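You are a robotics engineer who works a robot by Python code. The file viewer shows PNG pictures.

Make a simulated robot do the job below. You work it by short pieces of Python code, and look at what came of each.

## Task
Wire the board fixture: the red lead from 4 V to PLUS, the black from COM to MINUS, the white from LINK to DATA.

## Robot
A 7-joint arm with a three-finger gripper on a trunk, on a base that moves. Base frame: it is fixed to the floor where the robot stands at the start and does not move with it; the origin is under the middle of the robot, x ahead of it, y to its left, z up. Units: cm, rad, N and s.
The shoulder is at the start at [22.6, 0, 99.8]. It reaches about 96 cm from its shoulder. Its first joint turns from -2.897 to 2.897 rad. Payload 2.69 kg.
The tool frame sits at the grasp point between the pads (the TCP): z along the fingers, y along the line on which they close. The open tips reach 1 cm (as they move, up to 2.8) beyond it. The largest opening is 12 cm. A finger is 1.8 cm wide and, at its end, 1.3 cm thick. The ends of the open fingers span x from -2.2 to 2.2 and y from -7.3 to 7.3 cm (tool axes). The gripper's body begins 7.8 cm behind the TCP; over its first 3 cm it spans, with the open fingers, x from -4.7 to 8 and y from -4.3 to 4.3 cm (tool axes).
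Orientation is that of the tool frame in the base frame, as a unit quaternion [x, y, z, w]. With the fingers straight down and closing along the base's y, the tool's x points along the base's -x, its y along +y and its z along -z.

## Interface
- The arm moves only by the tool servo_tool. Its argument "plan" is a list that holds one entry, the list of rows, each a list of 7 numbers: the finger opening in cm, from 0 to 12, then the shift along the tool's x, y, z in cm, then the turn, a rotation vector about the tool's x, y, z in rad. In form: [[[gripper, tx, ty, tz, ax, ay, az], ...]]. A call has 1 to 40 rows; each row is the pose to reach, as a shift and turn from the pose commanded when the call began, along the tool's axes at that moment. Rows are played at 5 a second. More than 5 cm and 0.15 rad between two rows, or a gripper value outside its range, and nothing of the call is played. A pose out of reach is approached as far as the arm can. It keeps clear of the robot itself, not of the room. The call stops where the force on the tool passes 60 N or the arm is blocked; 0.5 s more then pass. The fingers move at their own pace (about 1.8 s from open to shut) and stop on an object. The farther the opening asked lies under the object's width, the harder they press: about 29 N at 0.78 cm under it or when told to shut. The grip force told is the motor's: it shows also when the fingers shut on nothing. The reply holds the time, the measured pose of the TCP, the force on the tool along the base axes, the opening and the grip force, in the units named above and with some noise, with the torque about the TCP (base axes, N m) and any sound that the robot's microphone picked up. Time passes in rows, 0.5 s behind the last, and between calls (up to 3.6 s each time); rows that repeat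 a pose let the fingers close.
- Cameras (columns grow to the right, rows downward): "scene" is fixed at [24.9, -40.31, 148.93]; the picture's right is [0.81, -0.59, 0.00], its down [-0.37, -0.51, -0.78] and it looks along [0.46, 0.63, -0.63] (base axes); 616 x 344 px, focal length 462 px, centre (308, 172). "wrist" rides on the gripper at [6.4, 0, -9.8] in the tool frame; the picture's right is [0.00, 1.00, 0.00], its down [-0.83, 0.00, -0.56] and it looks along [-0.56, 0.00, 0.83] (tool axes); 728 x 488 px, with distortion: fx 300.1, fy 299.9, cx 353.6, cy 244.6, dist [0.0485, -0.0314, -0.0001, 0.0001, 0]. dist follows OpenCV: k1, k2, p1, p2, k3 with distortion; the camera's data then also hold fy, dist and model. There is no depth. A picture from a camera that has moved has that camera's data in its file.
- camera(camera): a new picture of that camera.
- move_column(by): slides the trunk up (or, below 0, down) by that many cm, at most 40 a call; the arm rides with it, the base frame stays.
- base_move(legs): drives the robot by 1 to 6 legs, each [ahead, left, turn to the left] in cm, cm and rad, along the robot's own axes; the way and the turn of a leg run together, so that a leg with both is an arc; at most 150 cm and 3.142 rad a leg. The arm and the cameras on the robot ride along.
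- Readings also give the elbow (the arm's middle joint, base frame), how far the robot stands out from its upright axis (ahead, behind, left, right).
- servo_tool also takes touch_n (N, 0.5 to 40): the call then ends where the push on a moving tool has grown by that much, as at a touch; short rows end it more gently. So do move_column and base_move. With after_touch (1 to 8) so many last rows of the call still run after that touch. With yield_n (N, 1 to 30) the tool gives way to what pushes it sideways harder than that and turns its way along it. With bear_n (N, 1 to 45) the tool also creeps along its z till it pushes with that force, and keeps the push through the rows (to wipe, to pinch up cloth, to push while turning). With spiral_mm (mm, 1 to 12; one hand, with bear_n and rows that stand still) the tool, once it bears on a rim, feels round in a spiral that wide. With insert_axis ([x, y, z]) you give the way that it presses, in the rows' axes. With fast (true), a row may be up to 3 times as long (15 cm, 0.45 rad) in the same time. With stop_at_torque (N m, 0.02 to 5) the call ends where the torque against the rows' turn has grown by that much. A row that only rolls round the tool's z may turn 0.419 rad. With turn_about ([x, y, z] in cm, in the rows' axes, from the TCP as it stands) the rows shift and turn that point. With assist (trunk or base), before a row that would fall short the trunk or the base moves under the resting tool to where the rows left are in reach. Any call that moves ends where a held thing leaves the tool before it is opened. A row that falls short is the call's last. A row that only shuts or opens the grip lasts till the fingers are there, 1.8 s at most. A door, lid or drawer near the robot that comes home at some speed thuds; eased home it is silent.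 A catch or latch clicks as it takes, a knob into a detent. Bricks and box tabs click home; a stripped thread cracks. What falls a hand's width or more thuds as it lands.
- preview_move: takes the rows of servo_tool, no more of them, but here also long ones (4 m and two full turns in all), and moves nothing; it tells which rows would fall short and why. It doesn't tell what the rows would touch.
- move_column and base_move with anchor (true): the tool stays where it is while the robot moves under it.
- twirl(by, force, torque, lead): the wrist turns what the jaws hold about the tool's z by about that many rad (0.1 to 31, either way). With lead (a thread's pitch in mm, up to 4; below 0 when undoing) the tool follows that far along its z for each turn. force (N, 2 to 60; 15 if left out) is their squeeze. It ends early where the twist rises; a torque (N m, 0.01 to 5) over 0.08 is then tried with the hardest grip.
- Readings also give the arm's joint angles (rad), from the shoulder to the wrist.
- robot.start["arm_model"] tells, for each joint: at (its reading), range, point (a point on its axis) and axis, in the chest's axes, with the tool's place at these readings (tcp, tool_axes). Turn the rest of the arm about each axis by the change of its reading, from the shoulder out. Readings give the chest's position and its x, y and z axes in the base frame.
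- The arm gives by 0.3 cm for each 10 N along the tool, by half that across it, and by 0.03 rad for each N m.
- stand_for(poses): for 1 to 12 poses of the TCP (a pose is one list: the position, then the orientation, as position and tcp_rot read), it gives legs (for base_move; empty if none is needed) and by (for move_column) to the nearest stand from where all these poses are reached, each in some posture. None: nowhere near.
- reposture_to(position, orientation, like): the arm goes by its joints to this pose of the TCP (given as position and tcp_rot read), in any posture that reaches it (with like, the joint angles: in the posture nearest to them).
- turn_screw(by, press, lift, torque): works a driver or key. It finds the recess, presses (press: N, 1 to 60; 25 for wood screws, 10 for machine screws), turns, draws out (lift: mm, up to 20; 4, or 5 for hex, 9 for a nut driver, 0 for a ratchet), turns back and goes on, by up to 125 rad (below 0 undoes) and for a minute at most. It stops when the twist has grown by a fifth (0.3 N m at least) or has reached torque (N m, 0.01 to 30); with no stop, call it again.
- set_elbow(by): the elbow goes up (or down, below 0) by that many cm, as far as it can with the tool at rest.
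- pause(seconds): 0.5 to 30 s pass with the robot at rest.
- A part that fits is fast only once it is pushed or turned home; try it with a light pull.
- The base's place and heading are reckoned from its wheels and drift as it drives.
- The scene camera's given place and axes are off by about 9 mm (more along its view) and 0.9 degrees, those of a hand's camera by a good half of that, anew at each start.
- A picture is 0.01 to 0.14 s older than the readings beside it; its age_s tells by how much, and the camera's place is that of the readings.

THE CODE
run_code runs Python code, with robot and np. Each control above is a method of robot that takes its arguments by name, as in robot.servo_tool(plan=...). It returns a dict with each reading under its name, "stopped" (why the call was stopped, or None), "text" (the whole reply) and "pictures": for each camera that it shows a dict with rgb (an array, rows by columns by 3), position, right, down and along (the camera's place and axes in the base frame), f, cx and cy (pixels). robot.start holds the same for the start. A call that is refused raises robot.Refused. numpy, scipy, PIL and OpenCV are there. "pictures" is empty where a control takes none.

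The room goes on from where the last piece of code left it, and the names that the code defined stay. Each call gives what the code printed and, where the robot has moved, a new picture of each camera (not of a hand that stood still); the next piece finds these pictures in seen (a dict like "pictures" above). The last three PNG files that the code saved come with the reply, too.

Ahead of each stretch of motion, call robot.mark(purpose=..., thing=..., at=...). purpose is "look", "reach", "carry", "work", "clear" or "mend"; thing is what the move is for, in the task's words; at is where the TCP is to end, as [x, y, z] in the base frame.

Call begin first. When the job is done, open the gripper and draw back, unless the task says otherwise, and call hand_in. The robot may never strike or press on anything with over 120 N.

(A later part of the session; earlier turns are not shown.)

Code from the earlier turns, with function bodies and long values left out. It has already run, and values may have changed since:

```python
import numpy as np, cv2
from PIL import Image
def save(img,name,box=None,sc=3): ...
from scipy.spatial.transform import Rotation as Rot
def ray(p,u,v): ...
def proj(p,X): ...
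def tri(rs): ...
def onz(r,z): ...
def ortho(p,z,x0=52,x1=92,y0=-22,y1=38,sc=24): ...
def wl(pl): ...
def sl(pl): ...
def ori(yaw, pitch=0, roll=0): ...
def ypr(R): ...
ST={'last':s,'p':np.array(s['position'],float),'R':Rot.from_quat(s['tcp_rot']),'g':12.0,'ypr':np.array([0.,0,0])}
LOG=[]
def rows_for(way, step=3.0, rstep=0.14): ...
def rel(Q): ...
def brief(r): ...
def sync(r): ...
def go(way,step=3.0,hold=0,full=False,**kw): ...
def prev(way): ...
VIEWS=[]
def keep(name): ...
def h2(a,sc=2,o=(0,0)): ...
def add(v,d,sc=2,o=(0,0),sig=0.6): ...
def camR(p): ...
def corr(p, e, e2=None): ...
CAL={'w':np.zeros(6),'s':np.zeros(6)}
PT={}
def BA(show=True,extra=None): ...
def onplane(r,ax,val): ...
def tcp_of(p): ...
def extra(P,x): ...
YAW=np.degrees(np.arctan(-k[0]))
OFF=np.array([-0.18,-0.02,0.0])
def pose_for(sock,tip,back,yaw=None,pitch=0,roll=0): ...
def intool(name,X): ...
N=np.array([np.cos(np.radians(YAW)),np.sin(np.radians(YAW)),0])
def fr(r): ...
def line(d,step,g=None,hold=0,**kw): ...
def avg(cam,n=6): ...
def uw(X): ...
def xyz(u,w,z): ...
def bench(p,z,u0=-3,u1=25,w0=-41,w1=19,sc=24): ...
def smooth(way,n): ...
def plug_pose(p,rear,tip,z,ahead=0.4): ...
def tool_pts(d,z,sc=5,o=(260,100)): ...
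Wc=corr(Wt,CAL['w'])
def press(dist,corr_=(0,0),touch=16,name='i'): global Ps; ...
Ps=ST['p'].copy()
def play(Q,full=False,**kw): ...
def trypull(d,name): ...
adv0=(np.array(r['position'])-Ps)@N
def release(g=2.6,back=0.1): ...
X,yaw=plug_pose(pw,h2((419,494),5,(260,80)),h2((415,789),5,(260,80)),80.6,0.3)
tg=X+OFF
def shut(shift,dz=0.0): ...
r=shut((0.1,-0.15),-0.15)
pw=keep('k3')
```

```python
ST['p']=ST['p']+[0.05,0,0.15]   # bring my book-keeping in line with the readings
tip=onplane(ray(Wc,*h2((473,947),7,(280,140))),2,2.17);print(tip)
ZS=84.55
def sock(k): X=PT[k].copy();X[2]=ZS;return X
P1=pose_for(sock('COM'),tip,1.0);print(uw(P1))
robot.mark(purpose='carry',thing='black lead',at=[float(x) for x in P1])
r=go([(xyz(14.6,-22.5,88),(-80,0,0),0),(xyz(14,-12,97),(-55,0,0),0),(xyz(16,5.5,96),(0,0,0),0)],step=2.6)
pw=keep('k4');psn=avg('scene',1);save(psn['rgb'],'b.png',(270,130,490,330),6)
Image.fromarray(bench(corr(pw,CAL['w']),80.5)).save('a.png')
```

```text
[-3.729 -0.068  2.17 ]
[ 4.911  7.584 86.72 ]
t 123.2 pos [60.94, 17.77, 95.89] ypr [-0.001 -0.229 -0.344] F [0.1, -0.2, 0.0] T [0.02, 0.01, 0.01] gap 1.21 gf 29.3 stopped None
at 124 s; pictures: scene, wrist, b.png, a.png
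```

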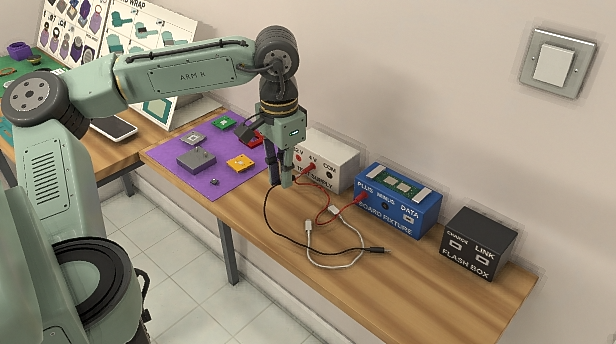

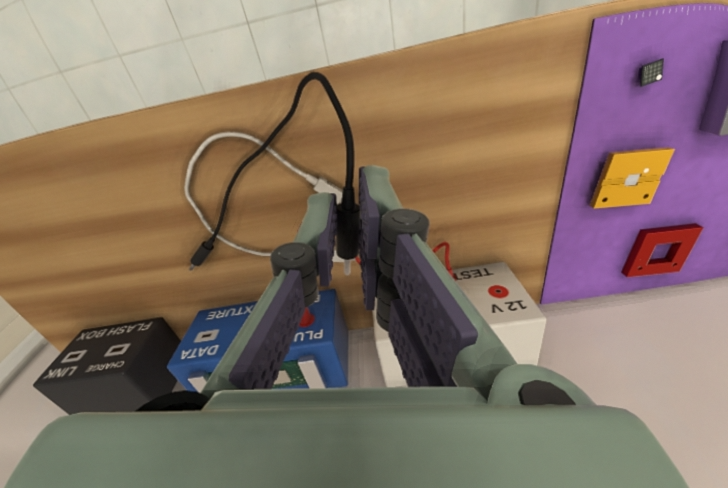

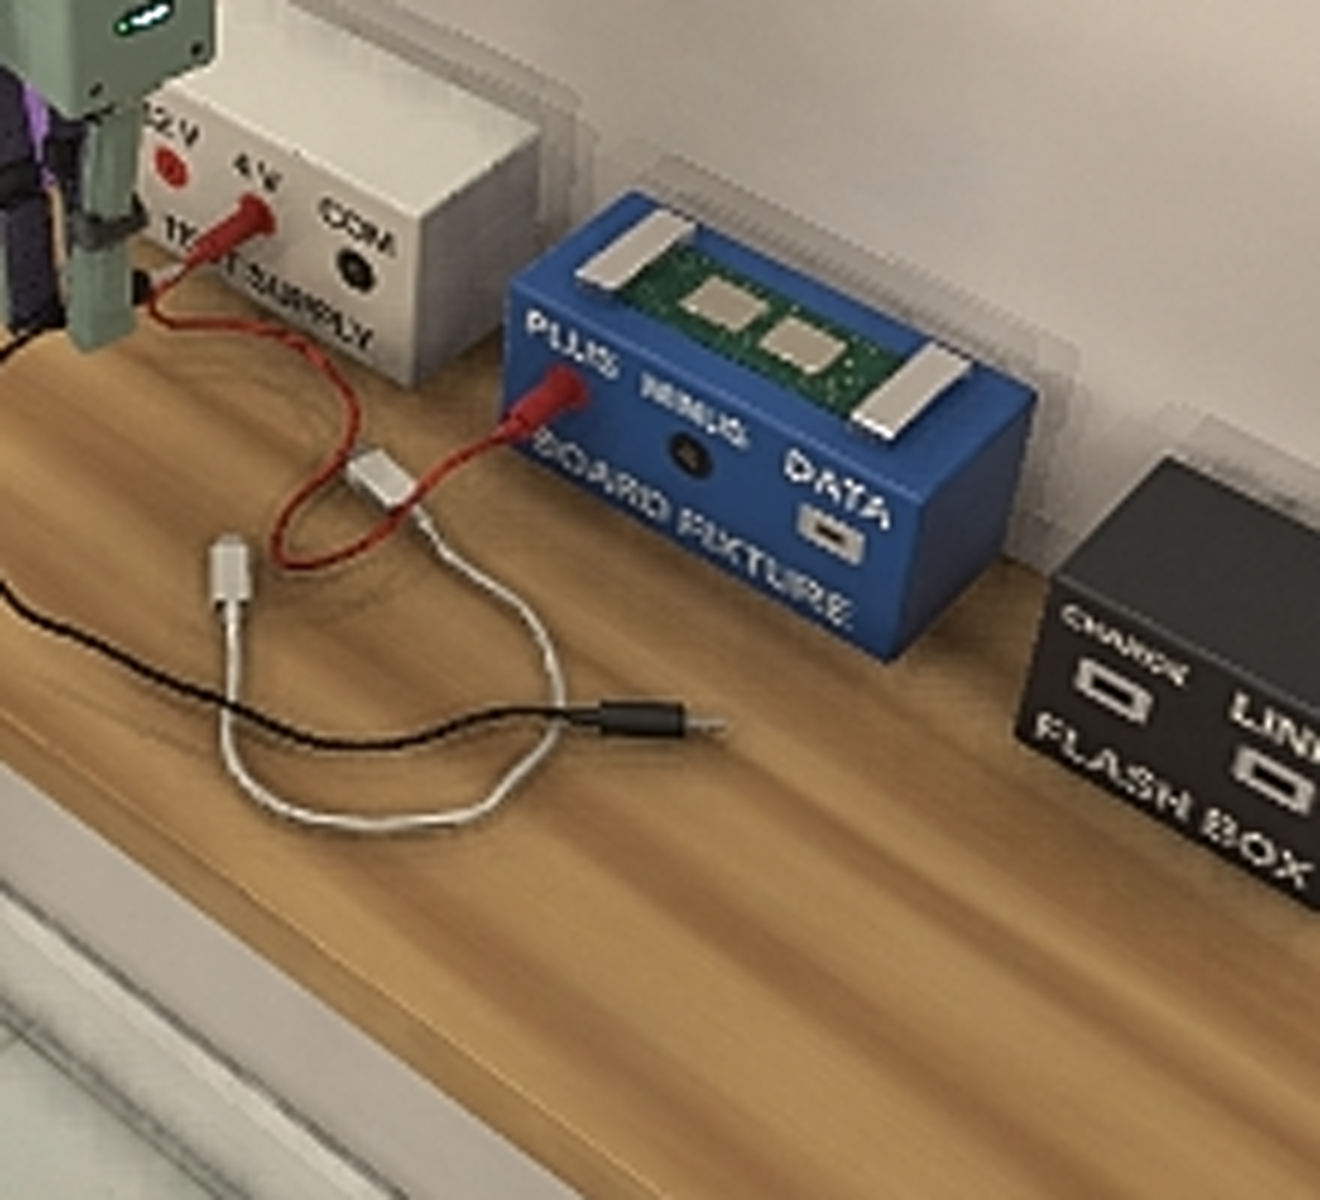

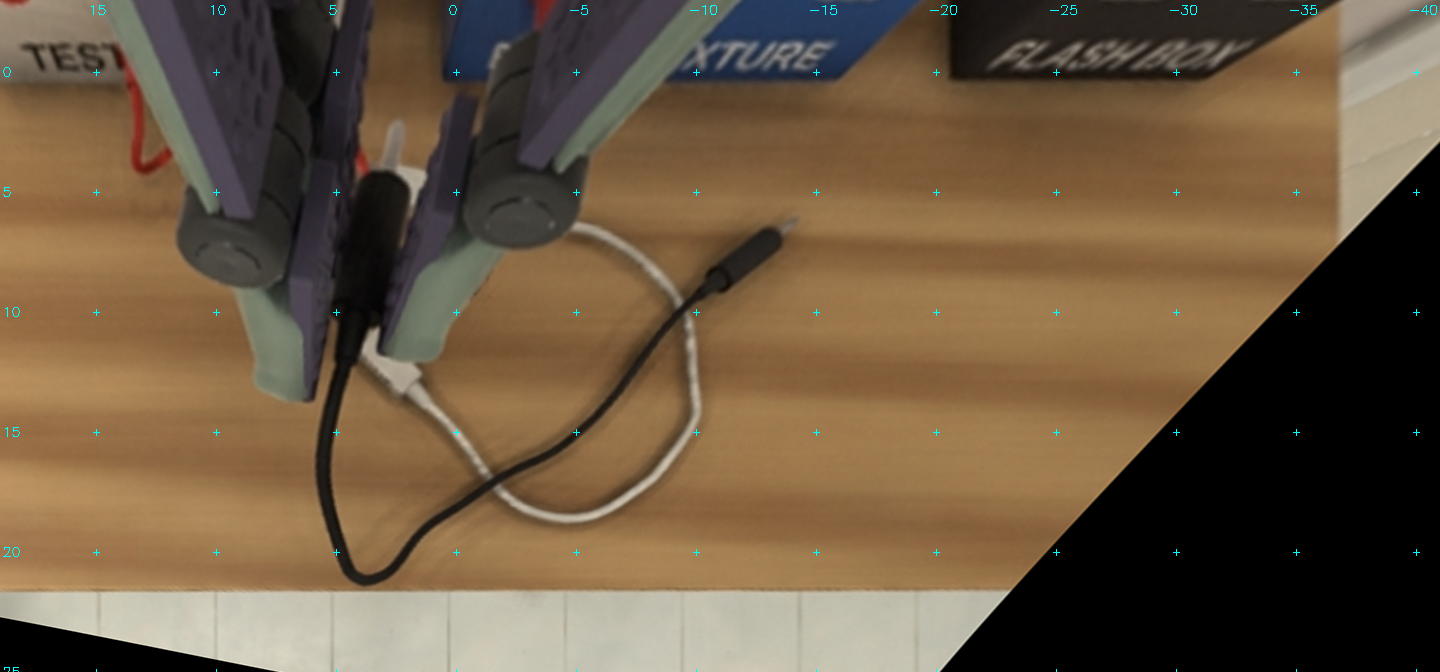

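```python
r=go([(xyz(13.5,4.5,90.5),(8,0,0),0),(xyz(8,7.3,87.5),(YAW,0,0),0),(P1,(YAW,0,0),0)],step=2.0,hold=1)
p=keep('p3');save(p['rgb'],'a.png',(290,190,410,330),8)
psn=avg('scene',1);save(psn['rgb'],'b.png',(260,130,450,300),7)
print(tcp_of(p)[0],ST['p'])
```

```text
t 126.0 pos [71.47, 22.01, 86.63] ypr [11.364 -0.137 -0.217] F [0.0, 0.1, 0.2] T [-0.02, -0.02, 0.01] gap 1.21 gf 28.8 stopped None
[71.525 22.08  86.516] [71.465 22.031 86.72 ]
at 126 s; pictures: scene, wrist, a.png, b.png
```

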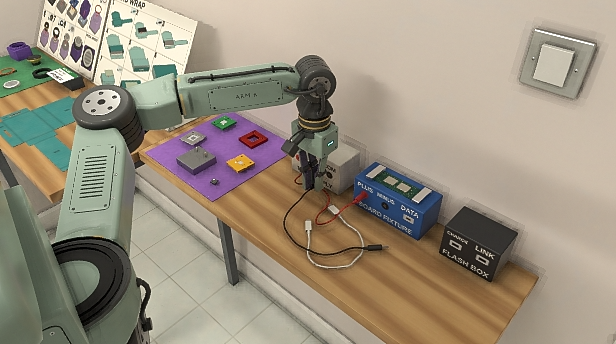

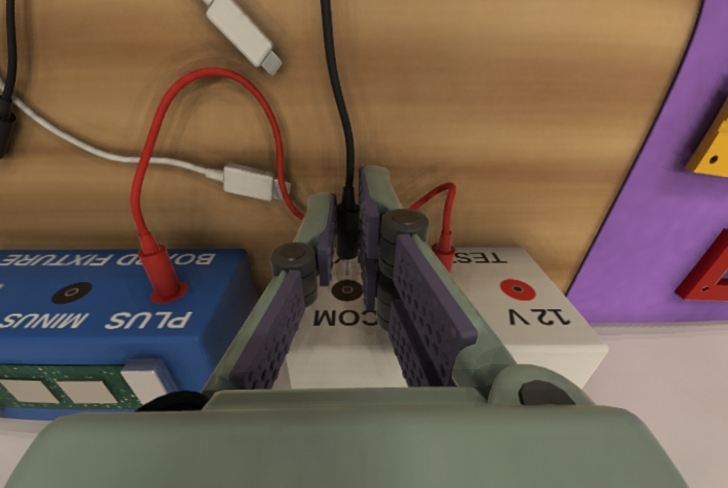

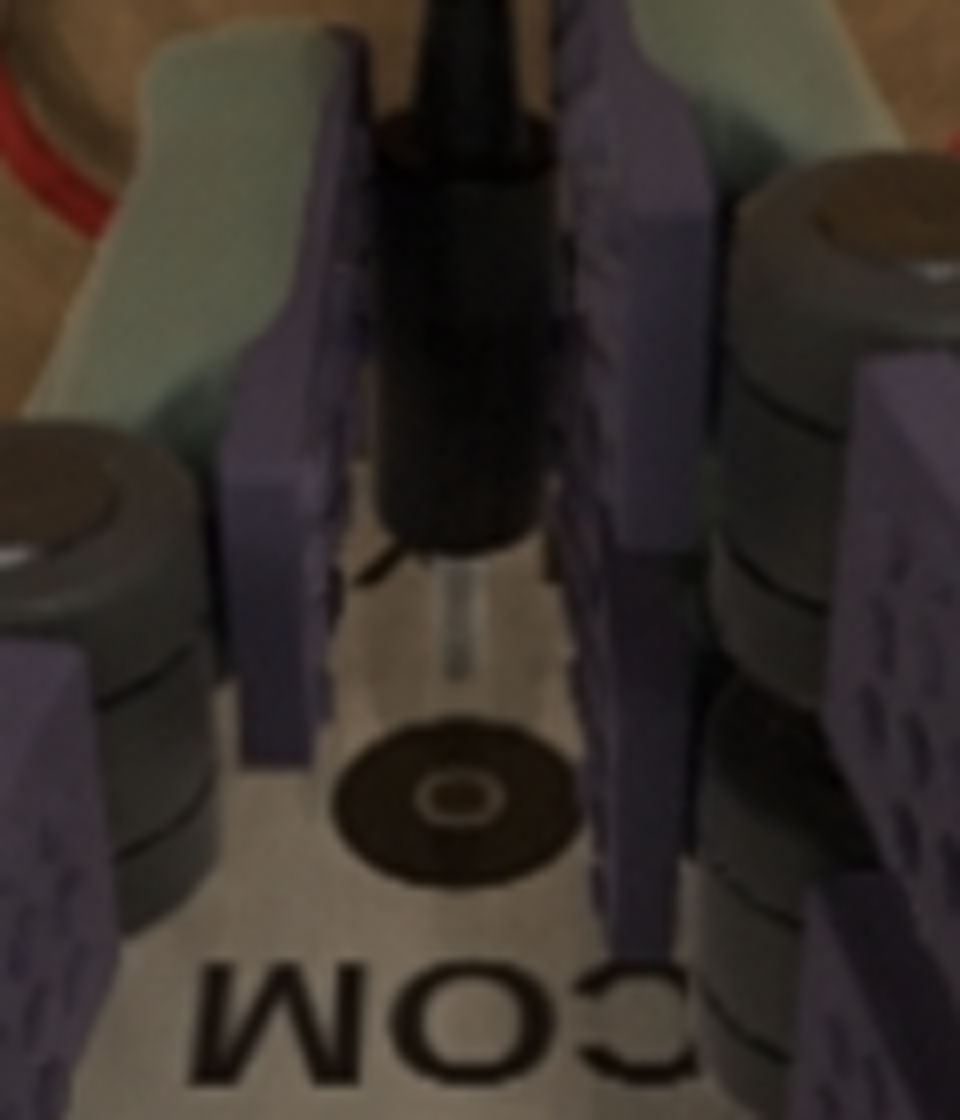

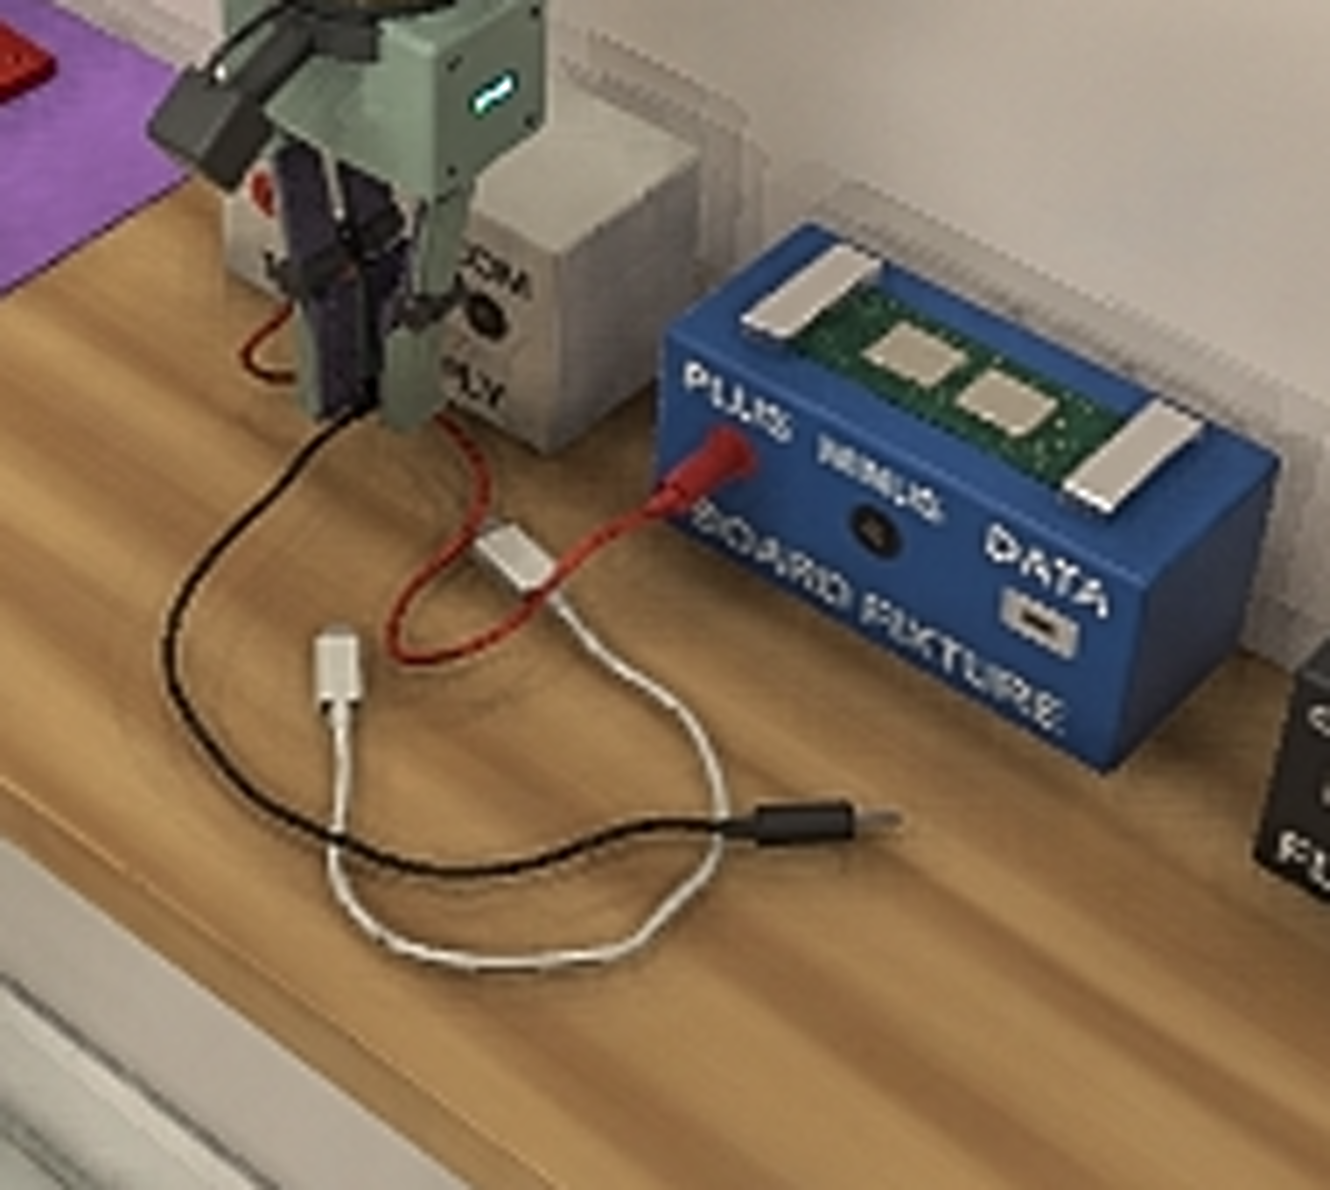

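```python
robot.mark(purpose='work',thing='black lead',at=[float(x) for x in ST['p']+2.45*N])
r=press(3.05,(0.0,0.2),19,'i11')
```

```text
t: 130.0
position: [73.78, 22.52, 86.88]
tcp_rot: [-0.098, 0.995, -0.003, -0.011]
force: [-3.3, -1.0, 2.9]
ft_torque: [-0.03, -0.03, 0.01]
finger_gap: 1.21
gripper_force: 29.5
joint angles: [-1.182, 1.806, 1.562, 1.506, -1.82, -1.611, -0.525]
elbow: [39.33, 31.25, 108.66]
joints allow a turn about the tool's z of: [3.491, -2.618]
trunk travel left (down, up): [-58.0, 3.3]
robot x, y, heading: [-0.14, -0.3, -0.0]
stands out: [79.0, 30.6, 37.9, 30.6]
chest position: [12.55, 0.05, 100.28]
chest axes: [[1.0, 0.0, 0.0005], [0.0, 1.0, 0.0001], [-0.0005, -0.0001, 1.0]]
heard: snap
stopped in row 17: the force on the tool changed by as much as was asked; the commanded pose now lies on the row's line, as far along as the tool got
advance 2.366153129060739 F [-3.432 -0.333  2.9  ] base [0.02  0.098 0.2  ]
at 130 s; pictures: scene, wrist, a.png
```

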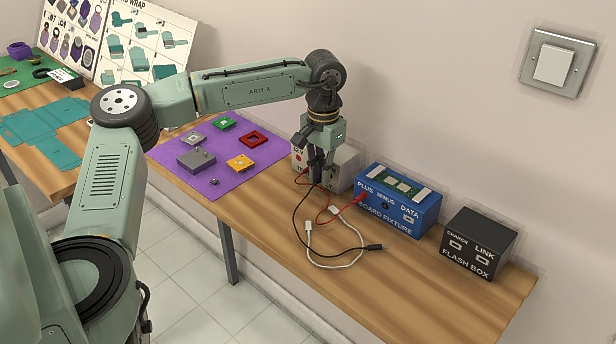

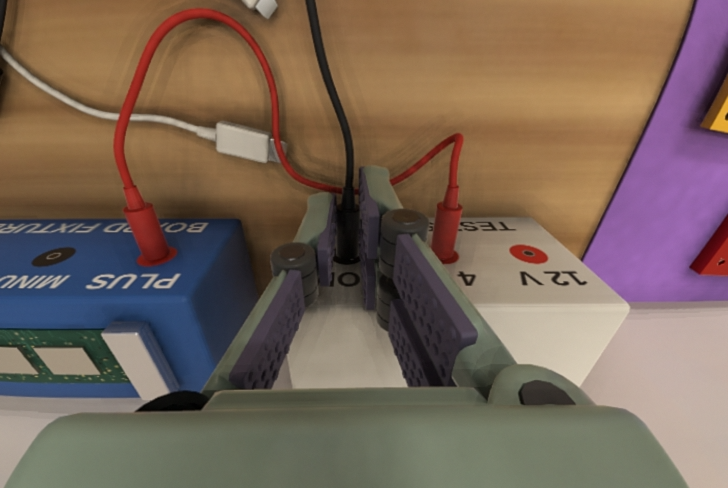

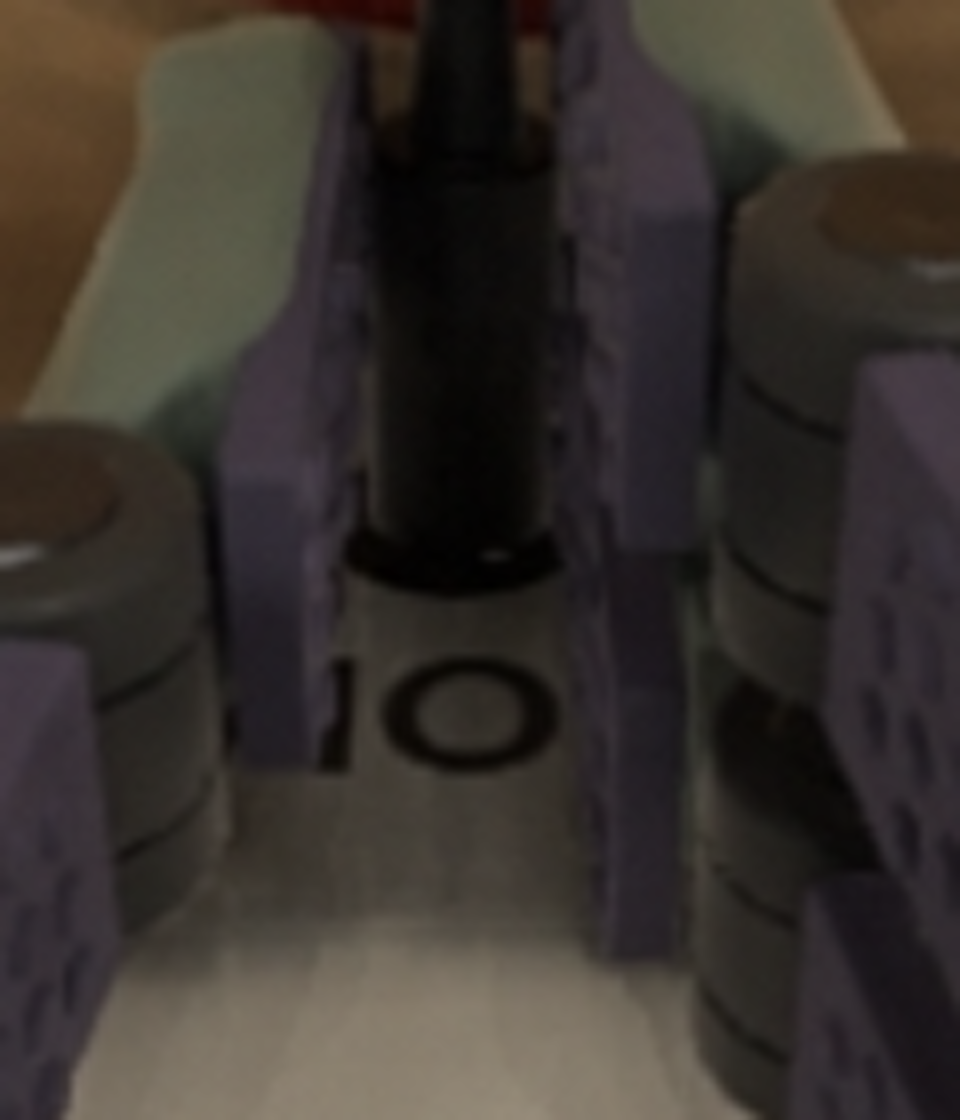

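```python
for r_ in LOG:
    h=[l for l in r_['text'].split('\n') if 'heard' in l or 'sound' in l]
    if h: print(r_['t'],h,r_['position'])
def brief(r):
    print('t',r['t'],'pos',r['position'],'uw',uw(r['position']),'ypr',ypr(Rot.from_quat(r['tcp_rot'])),'F',r['force'],'T',r['ft_torque'],'gap',r['finger_gap'],'gf',r['gripper_force'],'stopped',r['stopped'],'heard',r.get('heard'))
print(ST['p'],ST['ypr'],r.keys())
```

```text
24.4 ['heard: snap'] [72.89, 27.46, 86.88]
109.0 ['heard: snap'] [75.72, 12.68, 86.71]
130.0 ['heard: snap'] [73.78, 22.52, 86.88]
[73.783 22.495 86.92 ] [11.313  0.     0.   ] dict_keys(['stopped', 'text', 't', 'position', 'tcp_rot', 'force', 'ft_torque', 'finger_gap', 'gripper_force', 'joint angles', 'elbow', "joints allow a turn about the tool's z of", 'trunk travel left (down, up)', 'robot x, y, heading', 'stands out', 'chest position', 'chest axes', 'heard', 'stopped in row 17', 'pictures'])
at 130 s; pictures: none, as the robot has not moved
```

```python
adv0=(np.array(r['position'])-Ps)@N
r=trypull(0.24,'i12')
if fr(r)[0]>1.5 and adv0-(np.array(r['position'])-Ps)@N<0.12:
    robot.mark(purpose='clear',thing='black lead',at=[float(x) for x in xyz(5,5,91)])
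    p0,a0=release()
    tg=xyz(8.3,-10.8,87.5)+OFF
    robot.mark(purpose='reach',thing='black lead',at=[float(tg[0]),float(tg[1]),82.85])
    r=go([(p0-0.6*N+[0,0,3],a0,2.6),(xyz(7,-2,92),(-15,0,0),2.4),(tg,(-42,0,0),2.2)],step=3,hold=1)
    pw=keep('k5');save(pw['rgb'],'b.png',(260,80,440,300),5)
    Image.fromarray(bench(corr(pw,CAL['w']),80.5,3,15,-17,-4,90)).save('c.png')
```

```text
t 130.6 pos [73.76, 22.51, 86.85] uw [ 2.567  7.603 86.85 ] ypr [11.362 -0.832 -0.263] F [3.4, 0.0, 2.6] T [0.05, -0.15, 0.02] gap 1.21 gf 29.1 stopped None heard None
F [ 3.334 -0.667  2.6  ] advance 2.344580006275124
t 131.3 pos [73.7, 22.46, 86.78] uw [ 2.636  7.566 86.78 ] ypr [11.248 -1.06  -0.241] F [0.1, -0.7, -0.4] T [-0.01, 0.0, 0.0] gap 2.58 gf 0.0 stopped None heard None
t 134.0 pos [71.53, 3.31, 87.58] uw [  8.52  -10.787  87.58 ] ypr [-41.841  -0.652  -0.863] F [-0.5, -0.5, 0.2] T [0.0, 0.0, 0.0] gap 2.2 gf 0.0 stopped None heard None
at 134 s; pictures: scene, wrist, a.png, b.png, c.png
```

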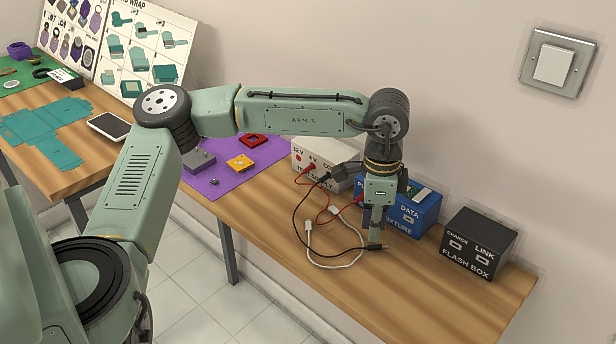

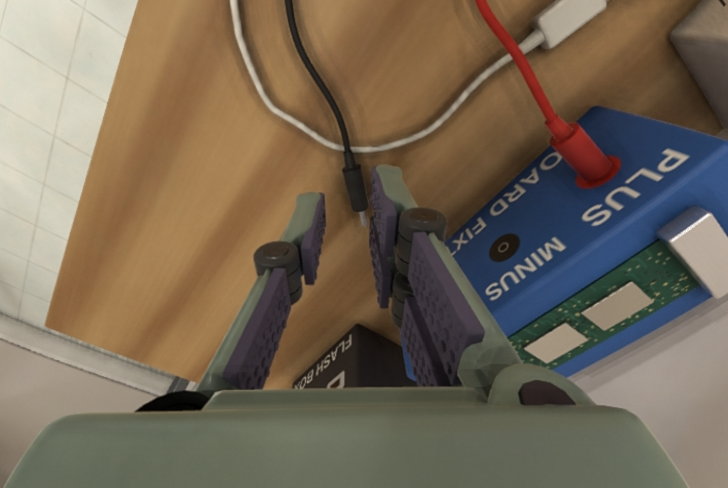

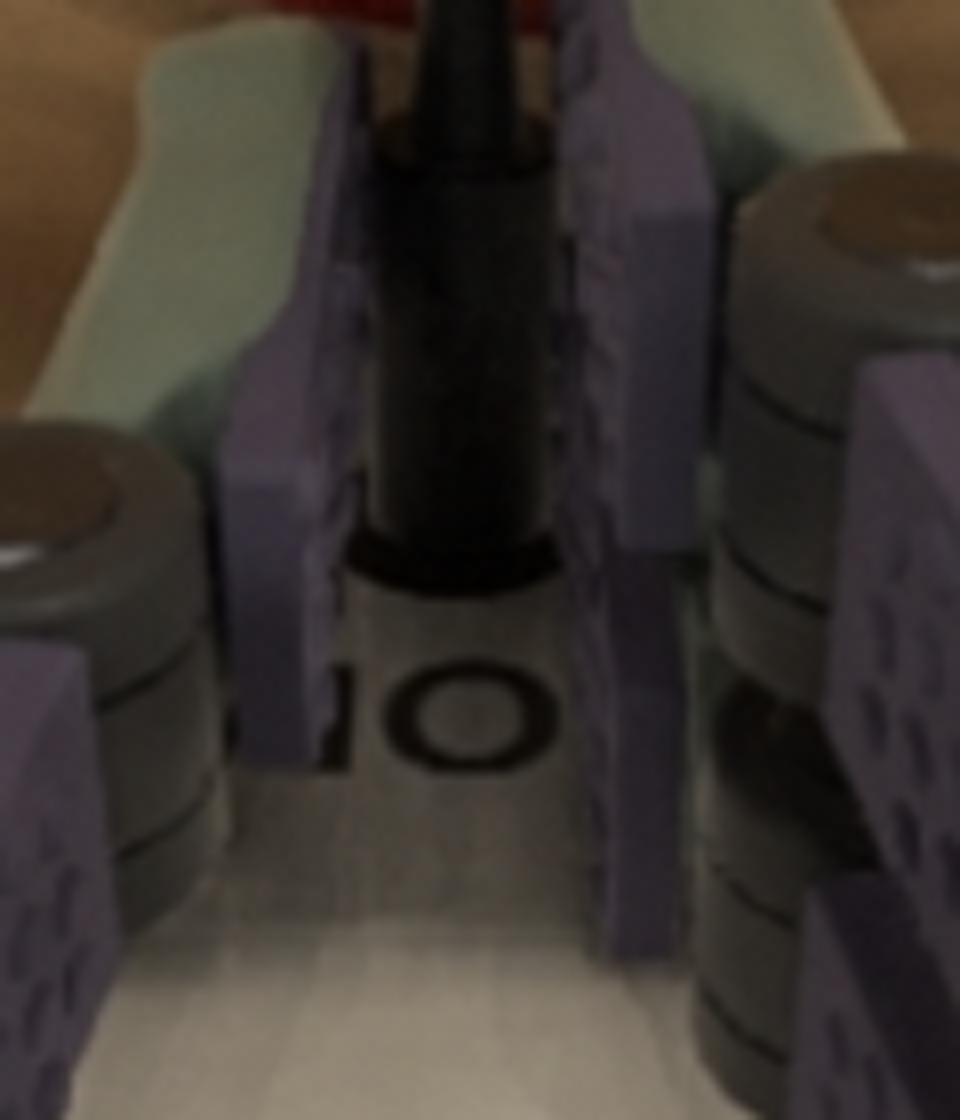

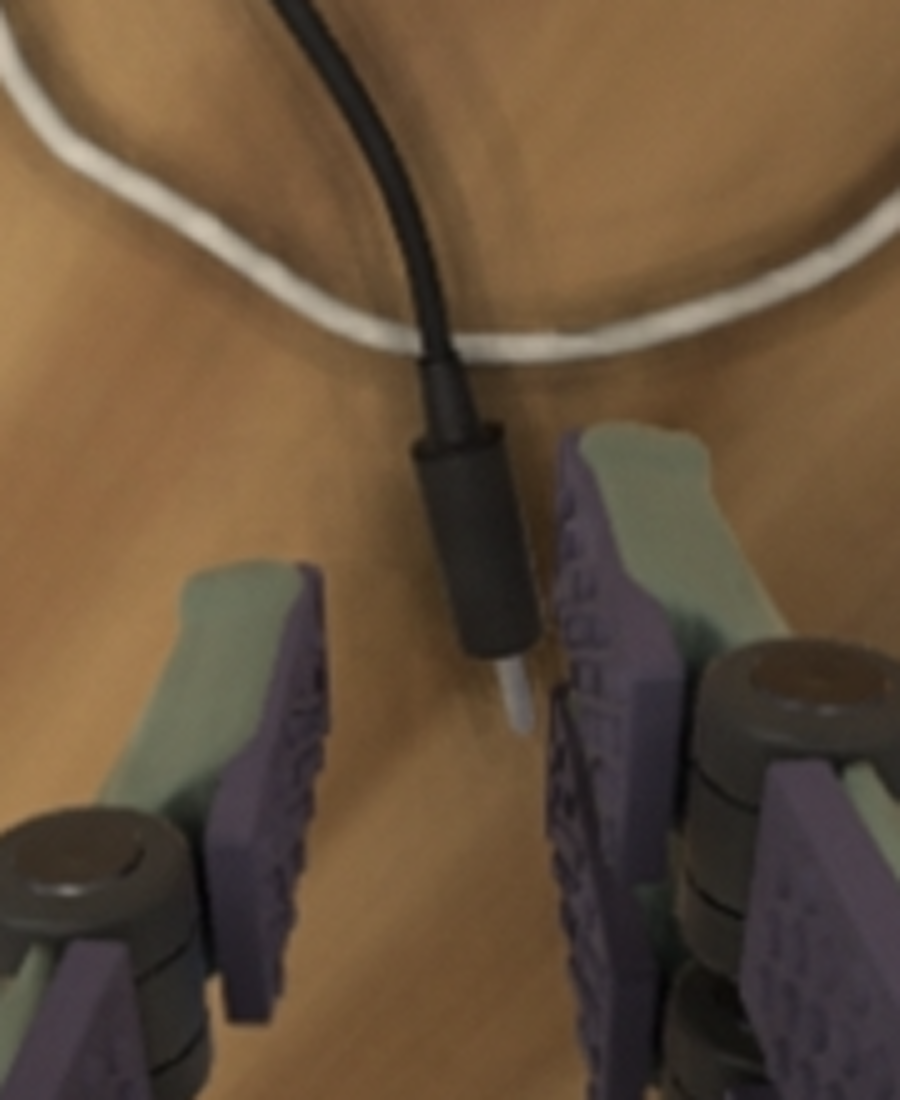

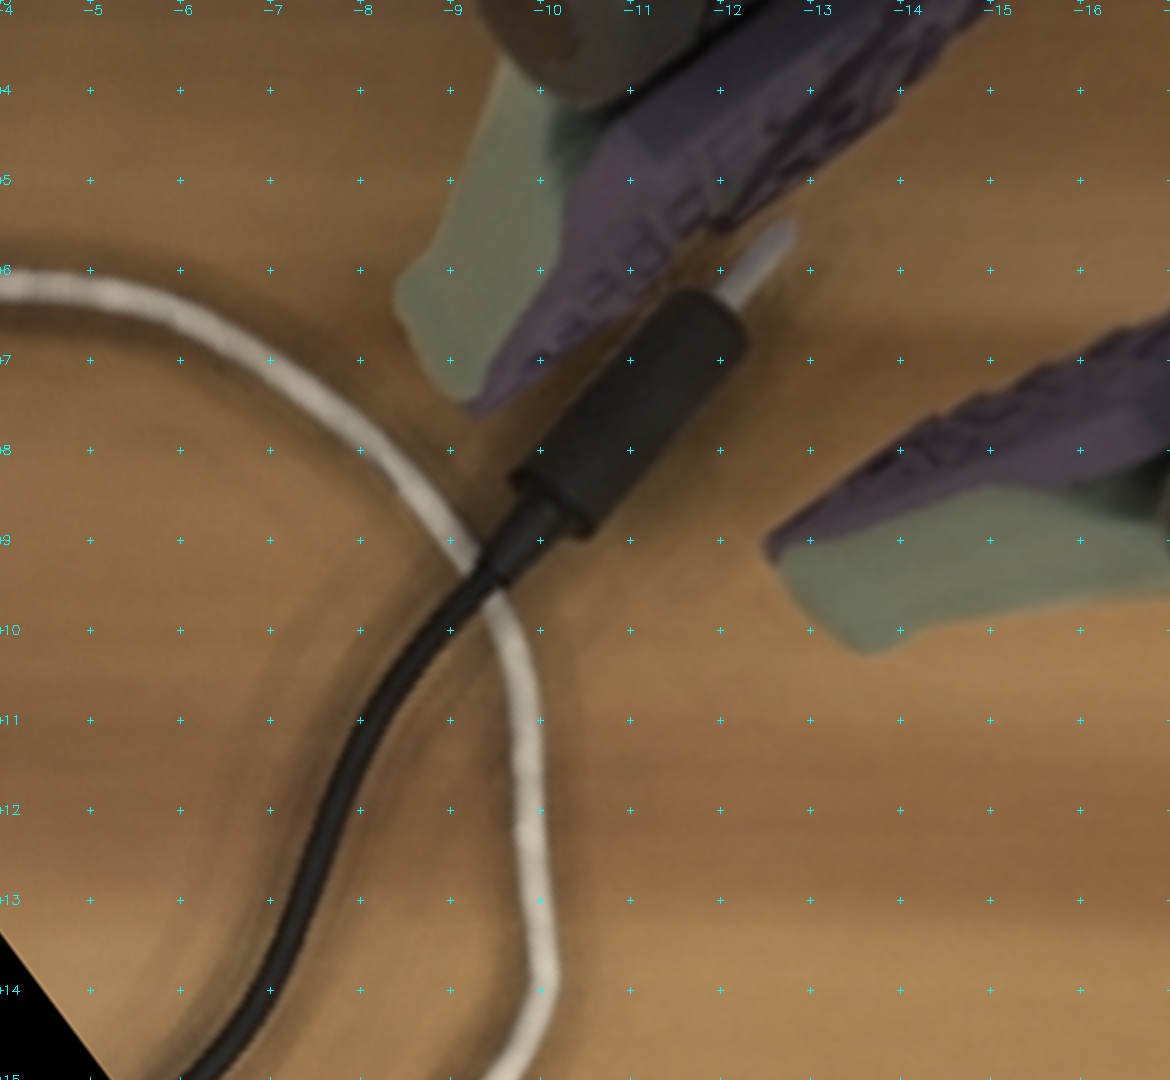

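```python
def resync():
    r=ST['last'];t,R=tcp_of(VIEWS[-1]['p'])
    a=(ypr(Rot.from_quat(r['tcp_rot']))+ypr(R))/2;a[0]+=360*np.round((ST['ypr'][0]-a[0])/360)
    pnew=(np.array(r['position'])+t+OFF)/2;print('resync',pnew-ST['p'],a-ST['ypr'])
    ST['ypr']=a;ST['R']=ori(*a);ST['p']=pnew
resync()
X,yaw=plug_pose(pw,h2((458,443),5,(260,80)),h2((525,735),5,(260,80)),80.6,0.3)
fw=np.array([np.cos(np.radians(yaw)),np.sin(np.radians(yaw)),0])
tg=X+OFF;tg[2]=82.93
r=go([(tg+1.15*fw+[0,0,1.6],(yaw,0,0),2.2),(tg+1.15*fw,(yaw,0,0),2.2)],step=1.0,touch_n=5)
pw=keep('k6');save(pw['rgb'],'a.png',(260,100,440,320),5);print(tcp_of(pw)[0],ST['p'])
```

```text
resync [-0.01   0.044  0.045] [ 0.067 -0.692 -0.877]
rear [  8.596 -10.107  80.6  ] tip [  5.496 -12.774  80.6  ] len 4.09 yaw -29.4
t 136.3 pos [72.46, 3.19, 83.04] uw [  7.632 -11.087  83.04 ] ypr [-29.435  -0.024  -0.362] F [0.1, -1.2, 1.5] T [0.02, -0.01, 0.02] gap 2.2 gf 0.0 stopped None heard None
[72.639  3.226 83.128] [72.405  3.23  82.93 ]
at 136 s; pictures: scene, wrist, a.png
```

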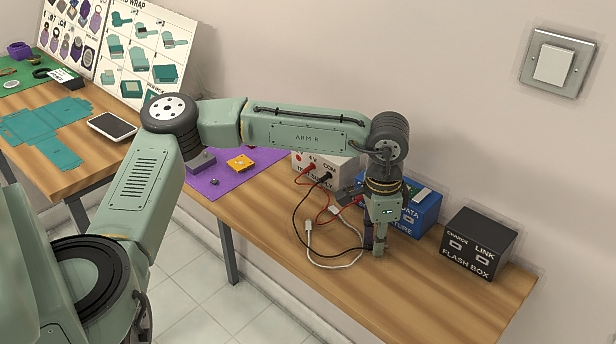

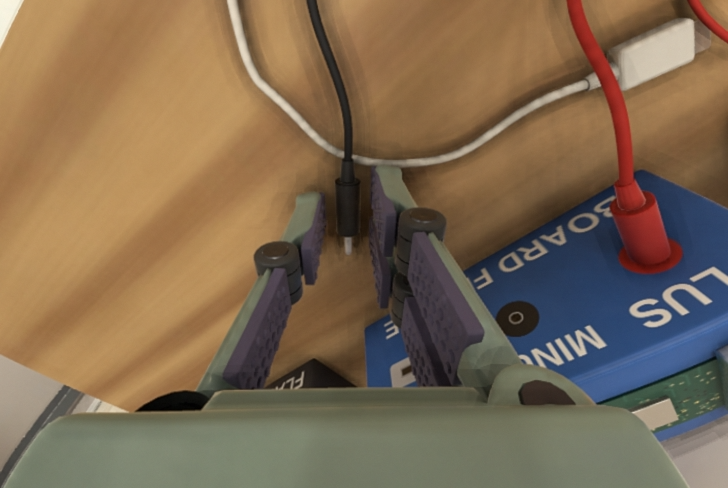

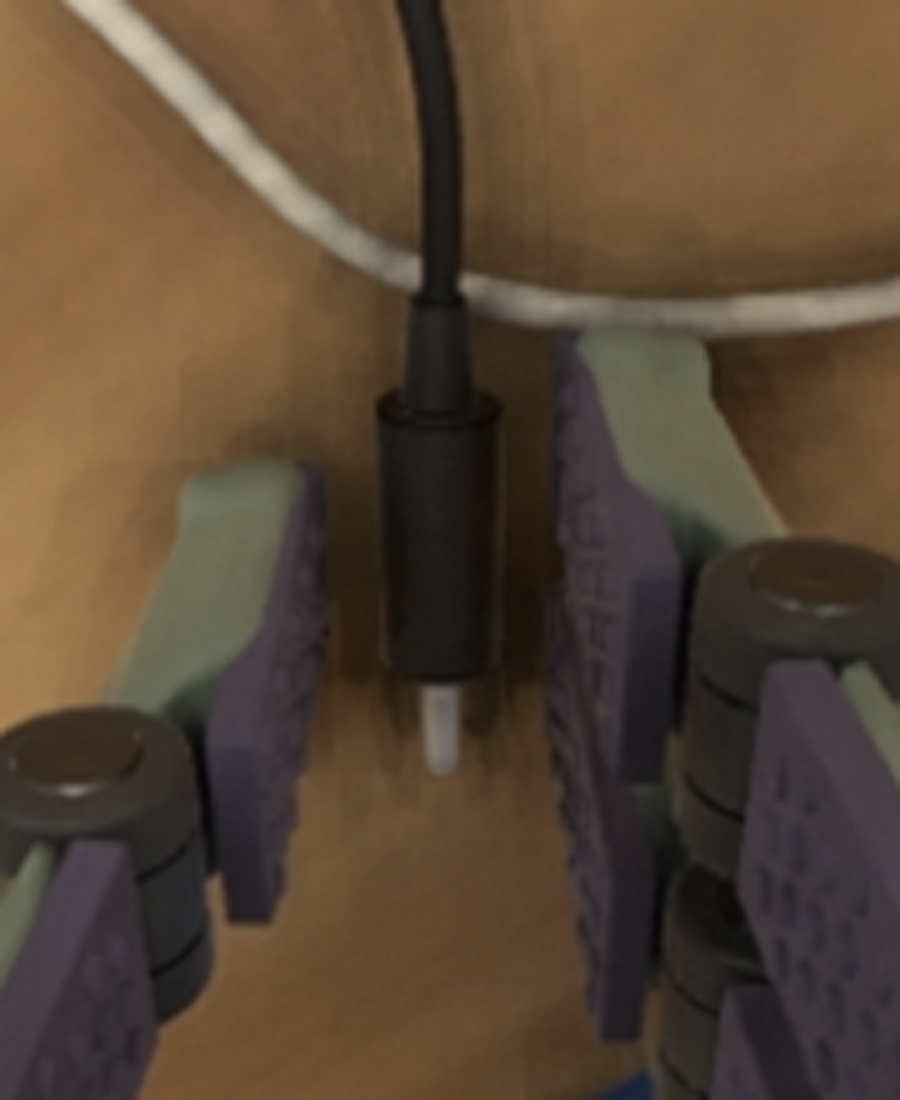

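```python
tool_pts({'rear':(439,410),'tip':(442,773)},2.17)
r=line(-1.3*fw+[0,0,0.08],0.35)
pw=keep('k7');save(pw['rgb'],'a.png',(260,100,440,320),5);print(tcp_of(pw)[0],ST['p'])
```

```text
rear [ 1.634 -0.01   2.17 ]
tip [-2.346 -0.012  2.17 ]
t 137.4 pos [71.47, 3.8, 83.17] uw [  8.483 -10.294  83.17 ] ypr [-29.435   0.058  -0.222] F [1.4, -0.5, 1.4] T [0.05, -0.01, -0.02] gap 2.2 gf 0.1 stopped None heard None
[71.497  3.873 83.163] [71.273  3.868 83.01 ]
at 138 s; pictures: scene, wrist, a.png
```

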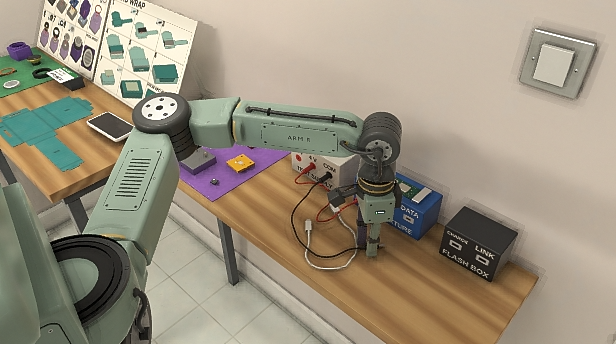

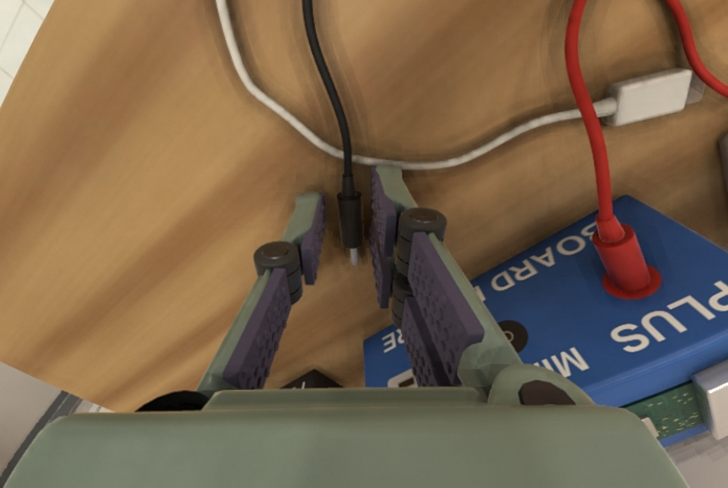

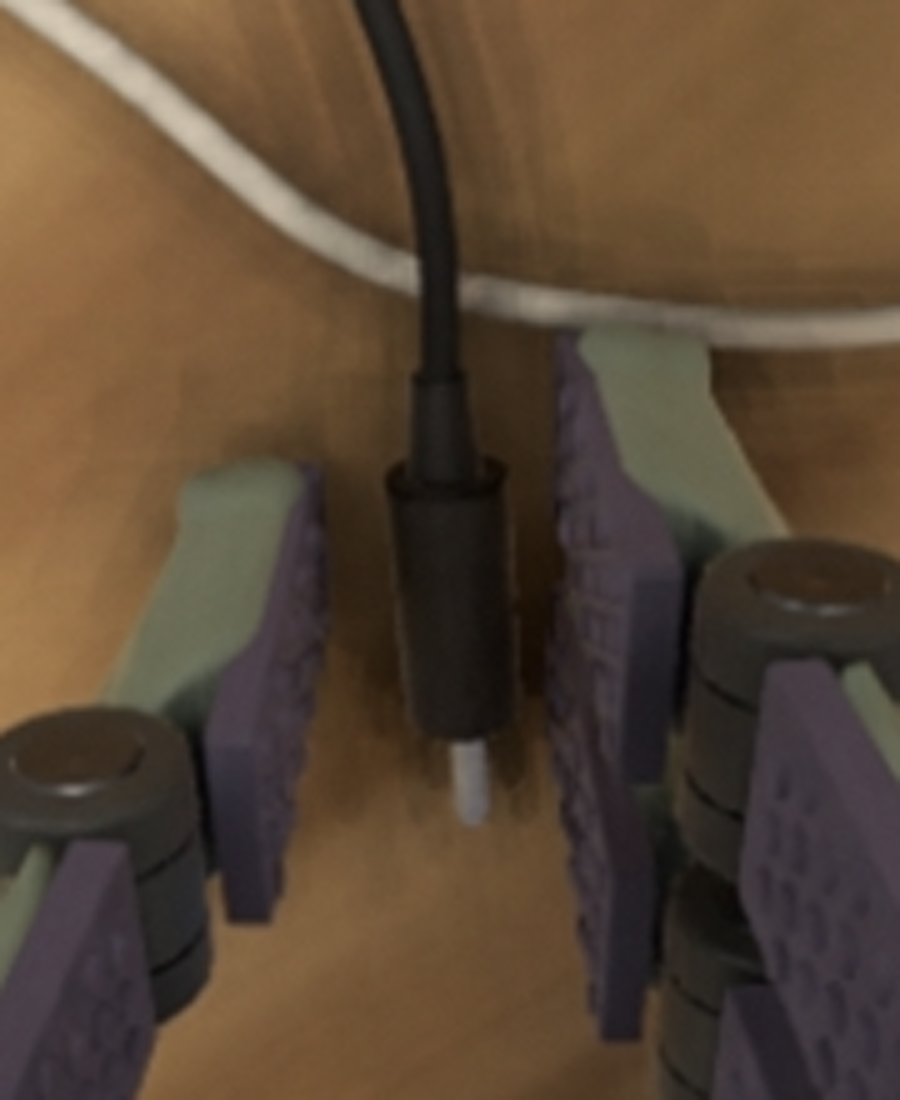

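```python
lf=np.array([-fw[1],fw[0],0])
r=line(-1.15*fw+0.2*lf+[0,0,-0.05],0.35)
pw=keep('k8');save(pw['rgb'],'a.png',(260,100,440,320),5);print(tcp_of(pw)[0],ST['p'])
```

```text
t 138.7 pos [70.52, 4.41, 83.03] uw [ 9.295 -9.51  83.03 ] ypr [-29.435   0.14   -0.082] F [2.0, -0.4, 4.5] T [0.04, 0.03, -0.06] gap 2.2 gf 0.1 stopped None heard None
[70.629  4.471 83.065] [70.369  4.607 82.96 ]
at 139 s; pictures: scene, wrist, a.png
```

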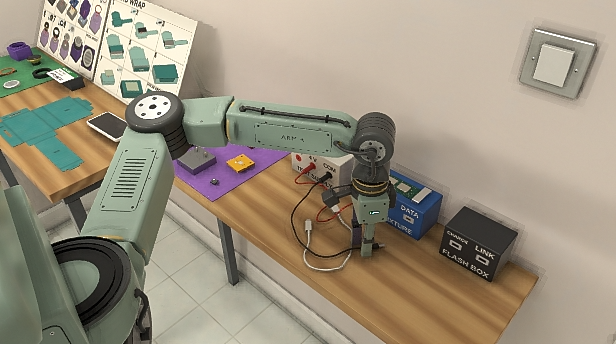

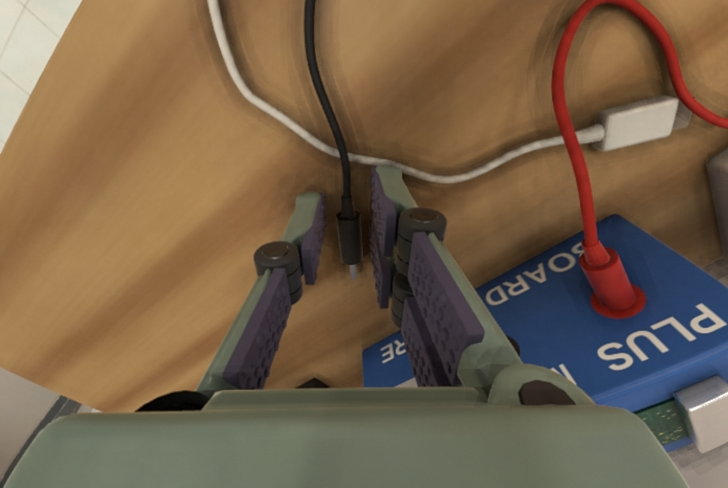

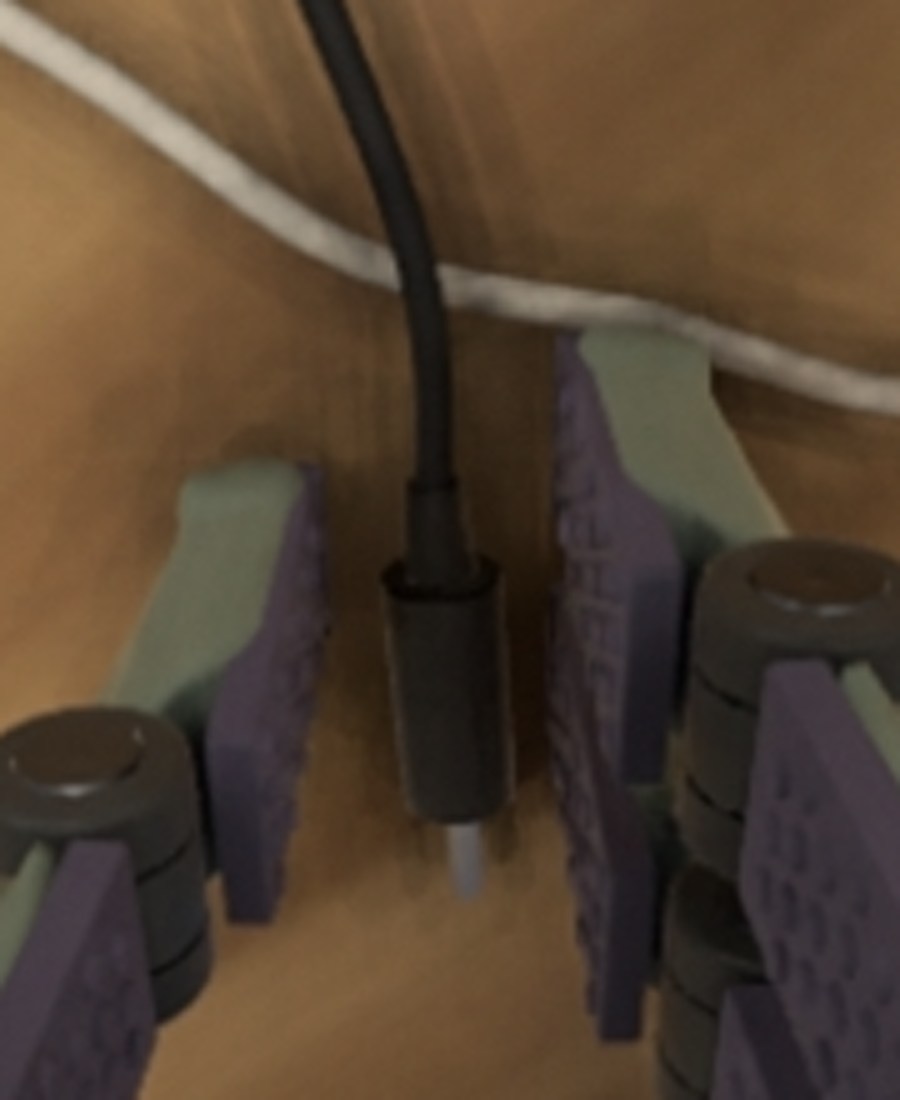

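```python
p0=ST['p']+0.42*fw
Q=np.array([np.r_[p0+[0,0,0.12],ST['ypr']+[1.5,0,0],2.2],np.r_[p0+[0,0,0.08],ST['ypr']+[3,0,0],1.6]]+[np.r_[p0+[0,0,-0.03],ST['ypr']+[3,0,0],0]]*4)
r=play(Q)
pw=keep('k9');save(pw['rgb'],'a.png',(280,140,420,300),7);print(tcp_of(pw)[0],ST['p'])
```

```text
t 139.9 pos [70.91, 4.43, 83.11] uw [ 8.908 -9.567 83.11 ] ypr [-26.822  -0.138   0.085] F [-0.2, 0.6, 2.2] T [0.03, 0.0, 0.01] gap 1.21 gf 28.5 stopped None heard None
[70.967  4.502 83.004] [70.735  4.401 82.93 ]
at 140 s; pictures: scene, wrist, a.png
```

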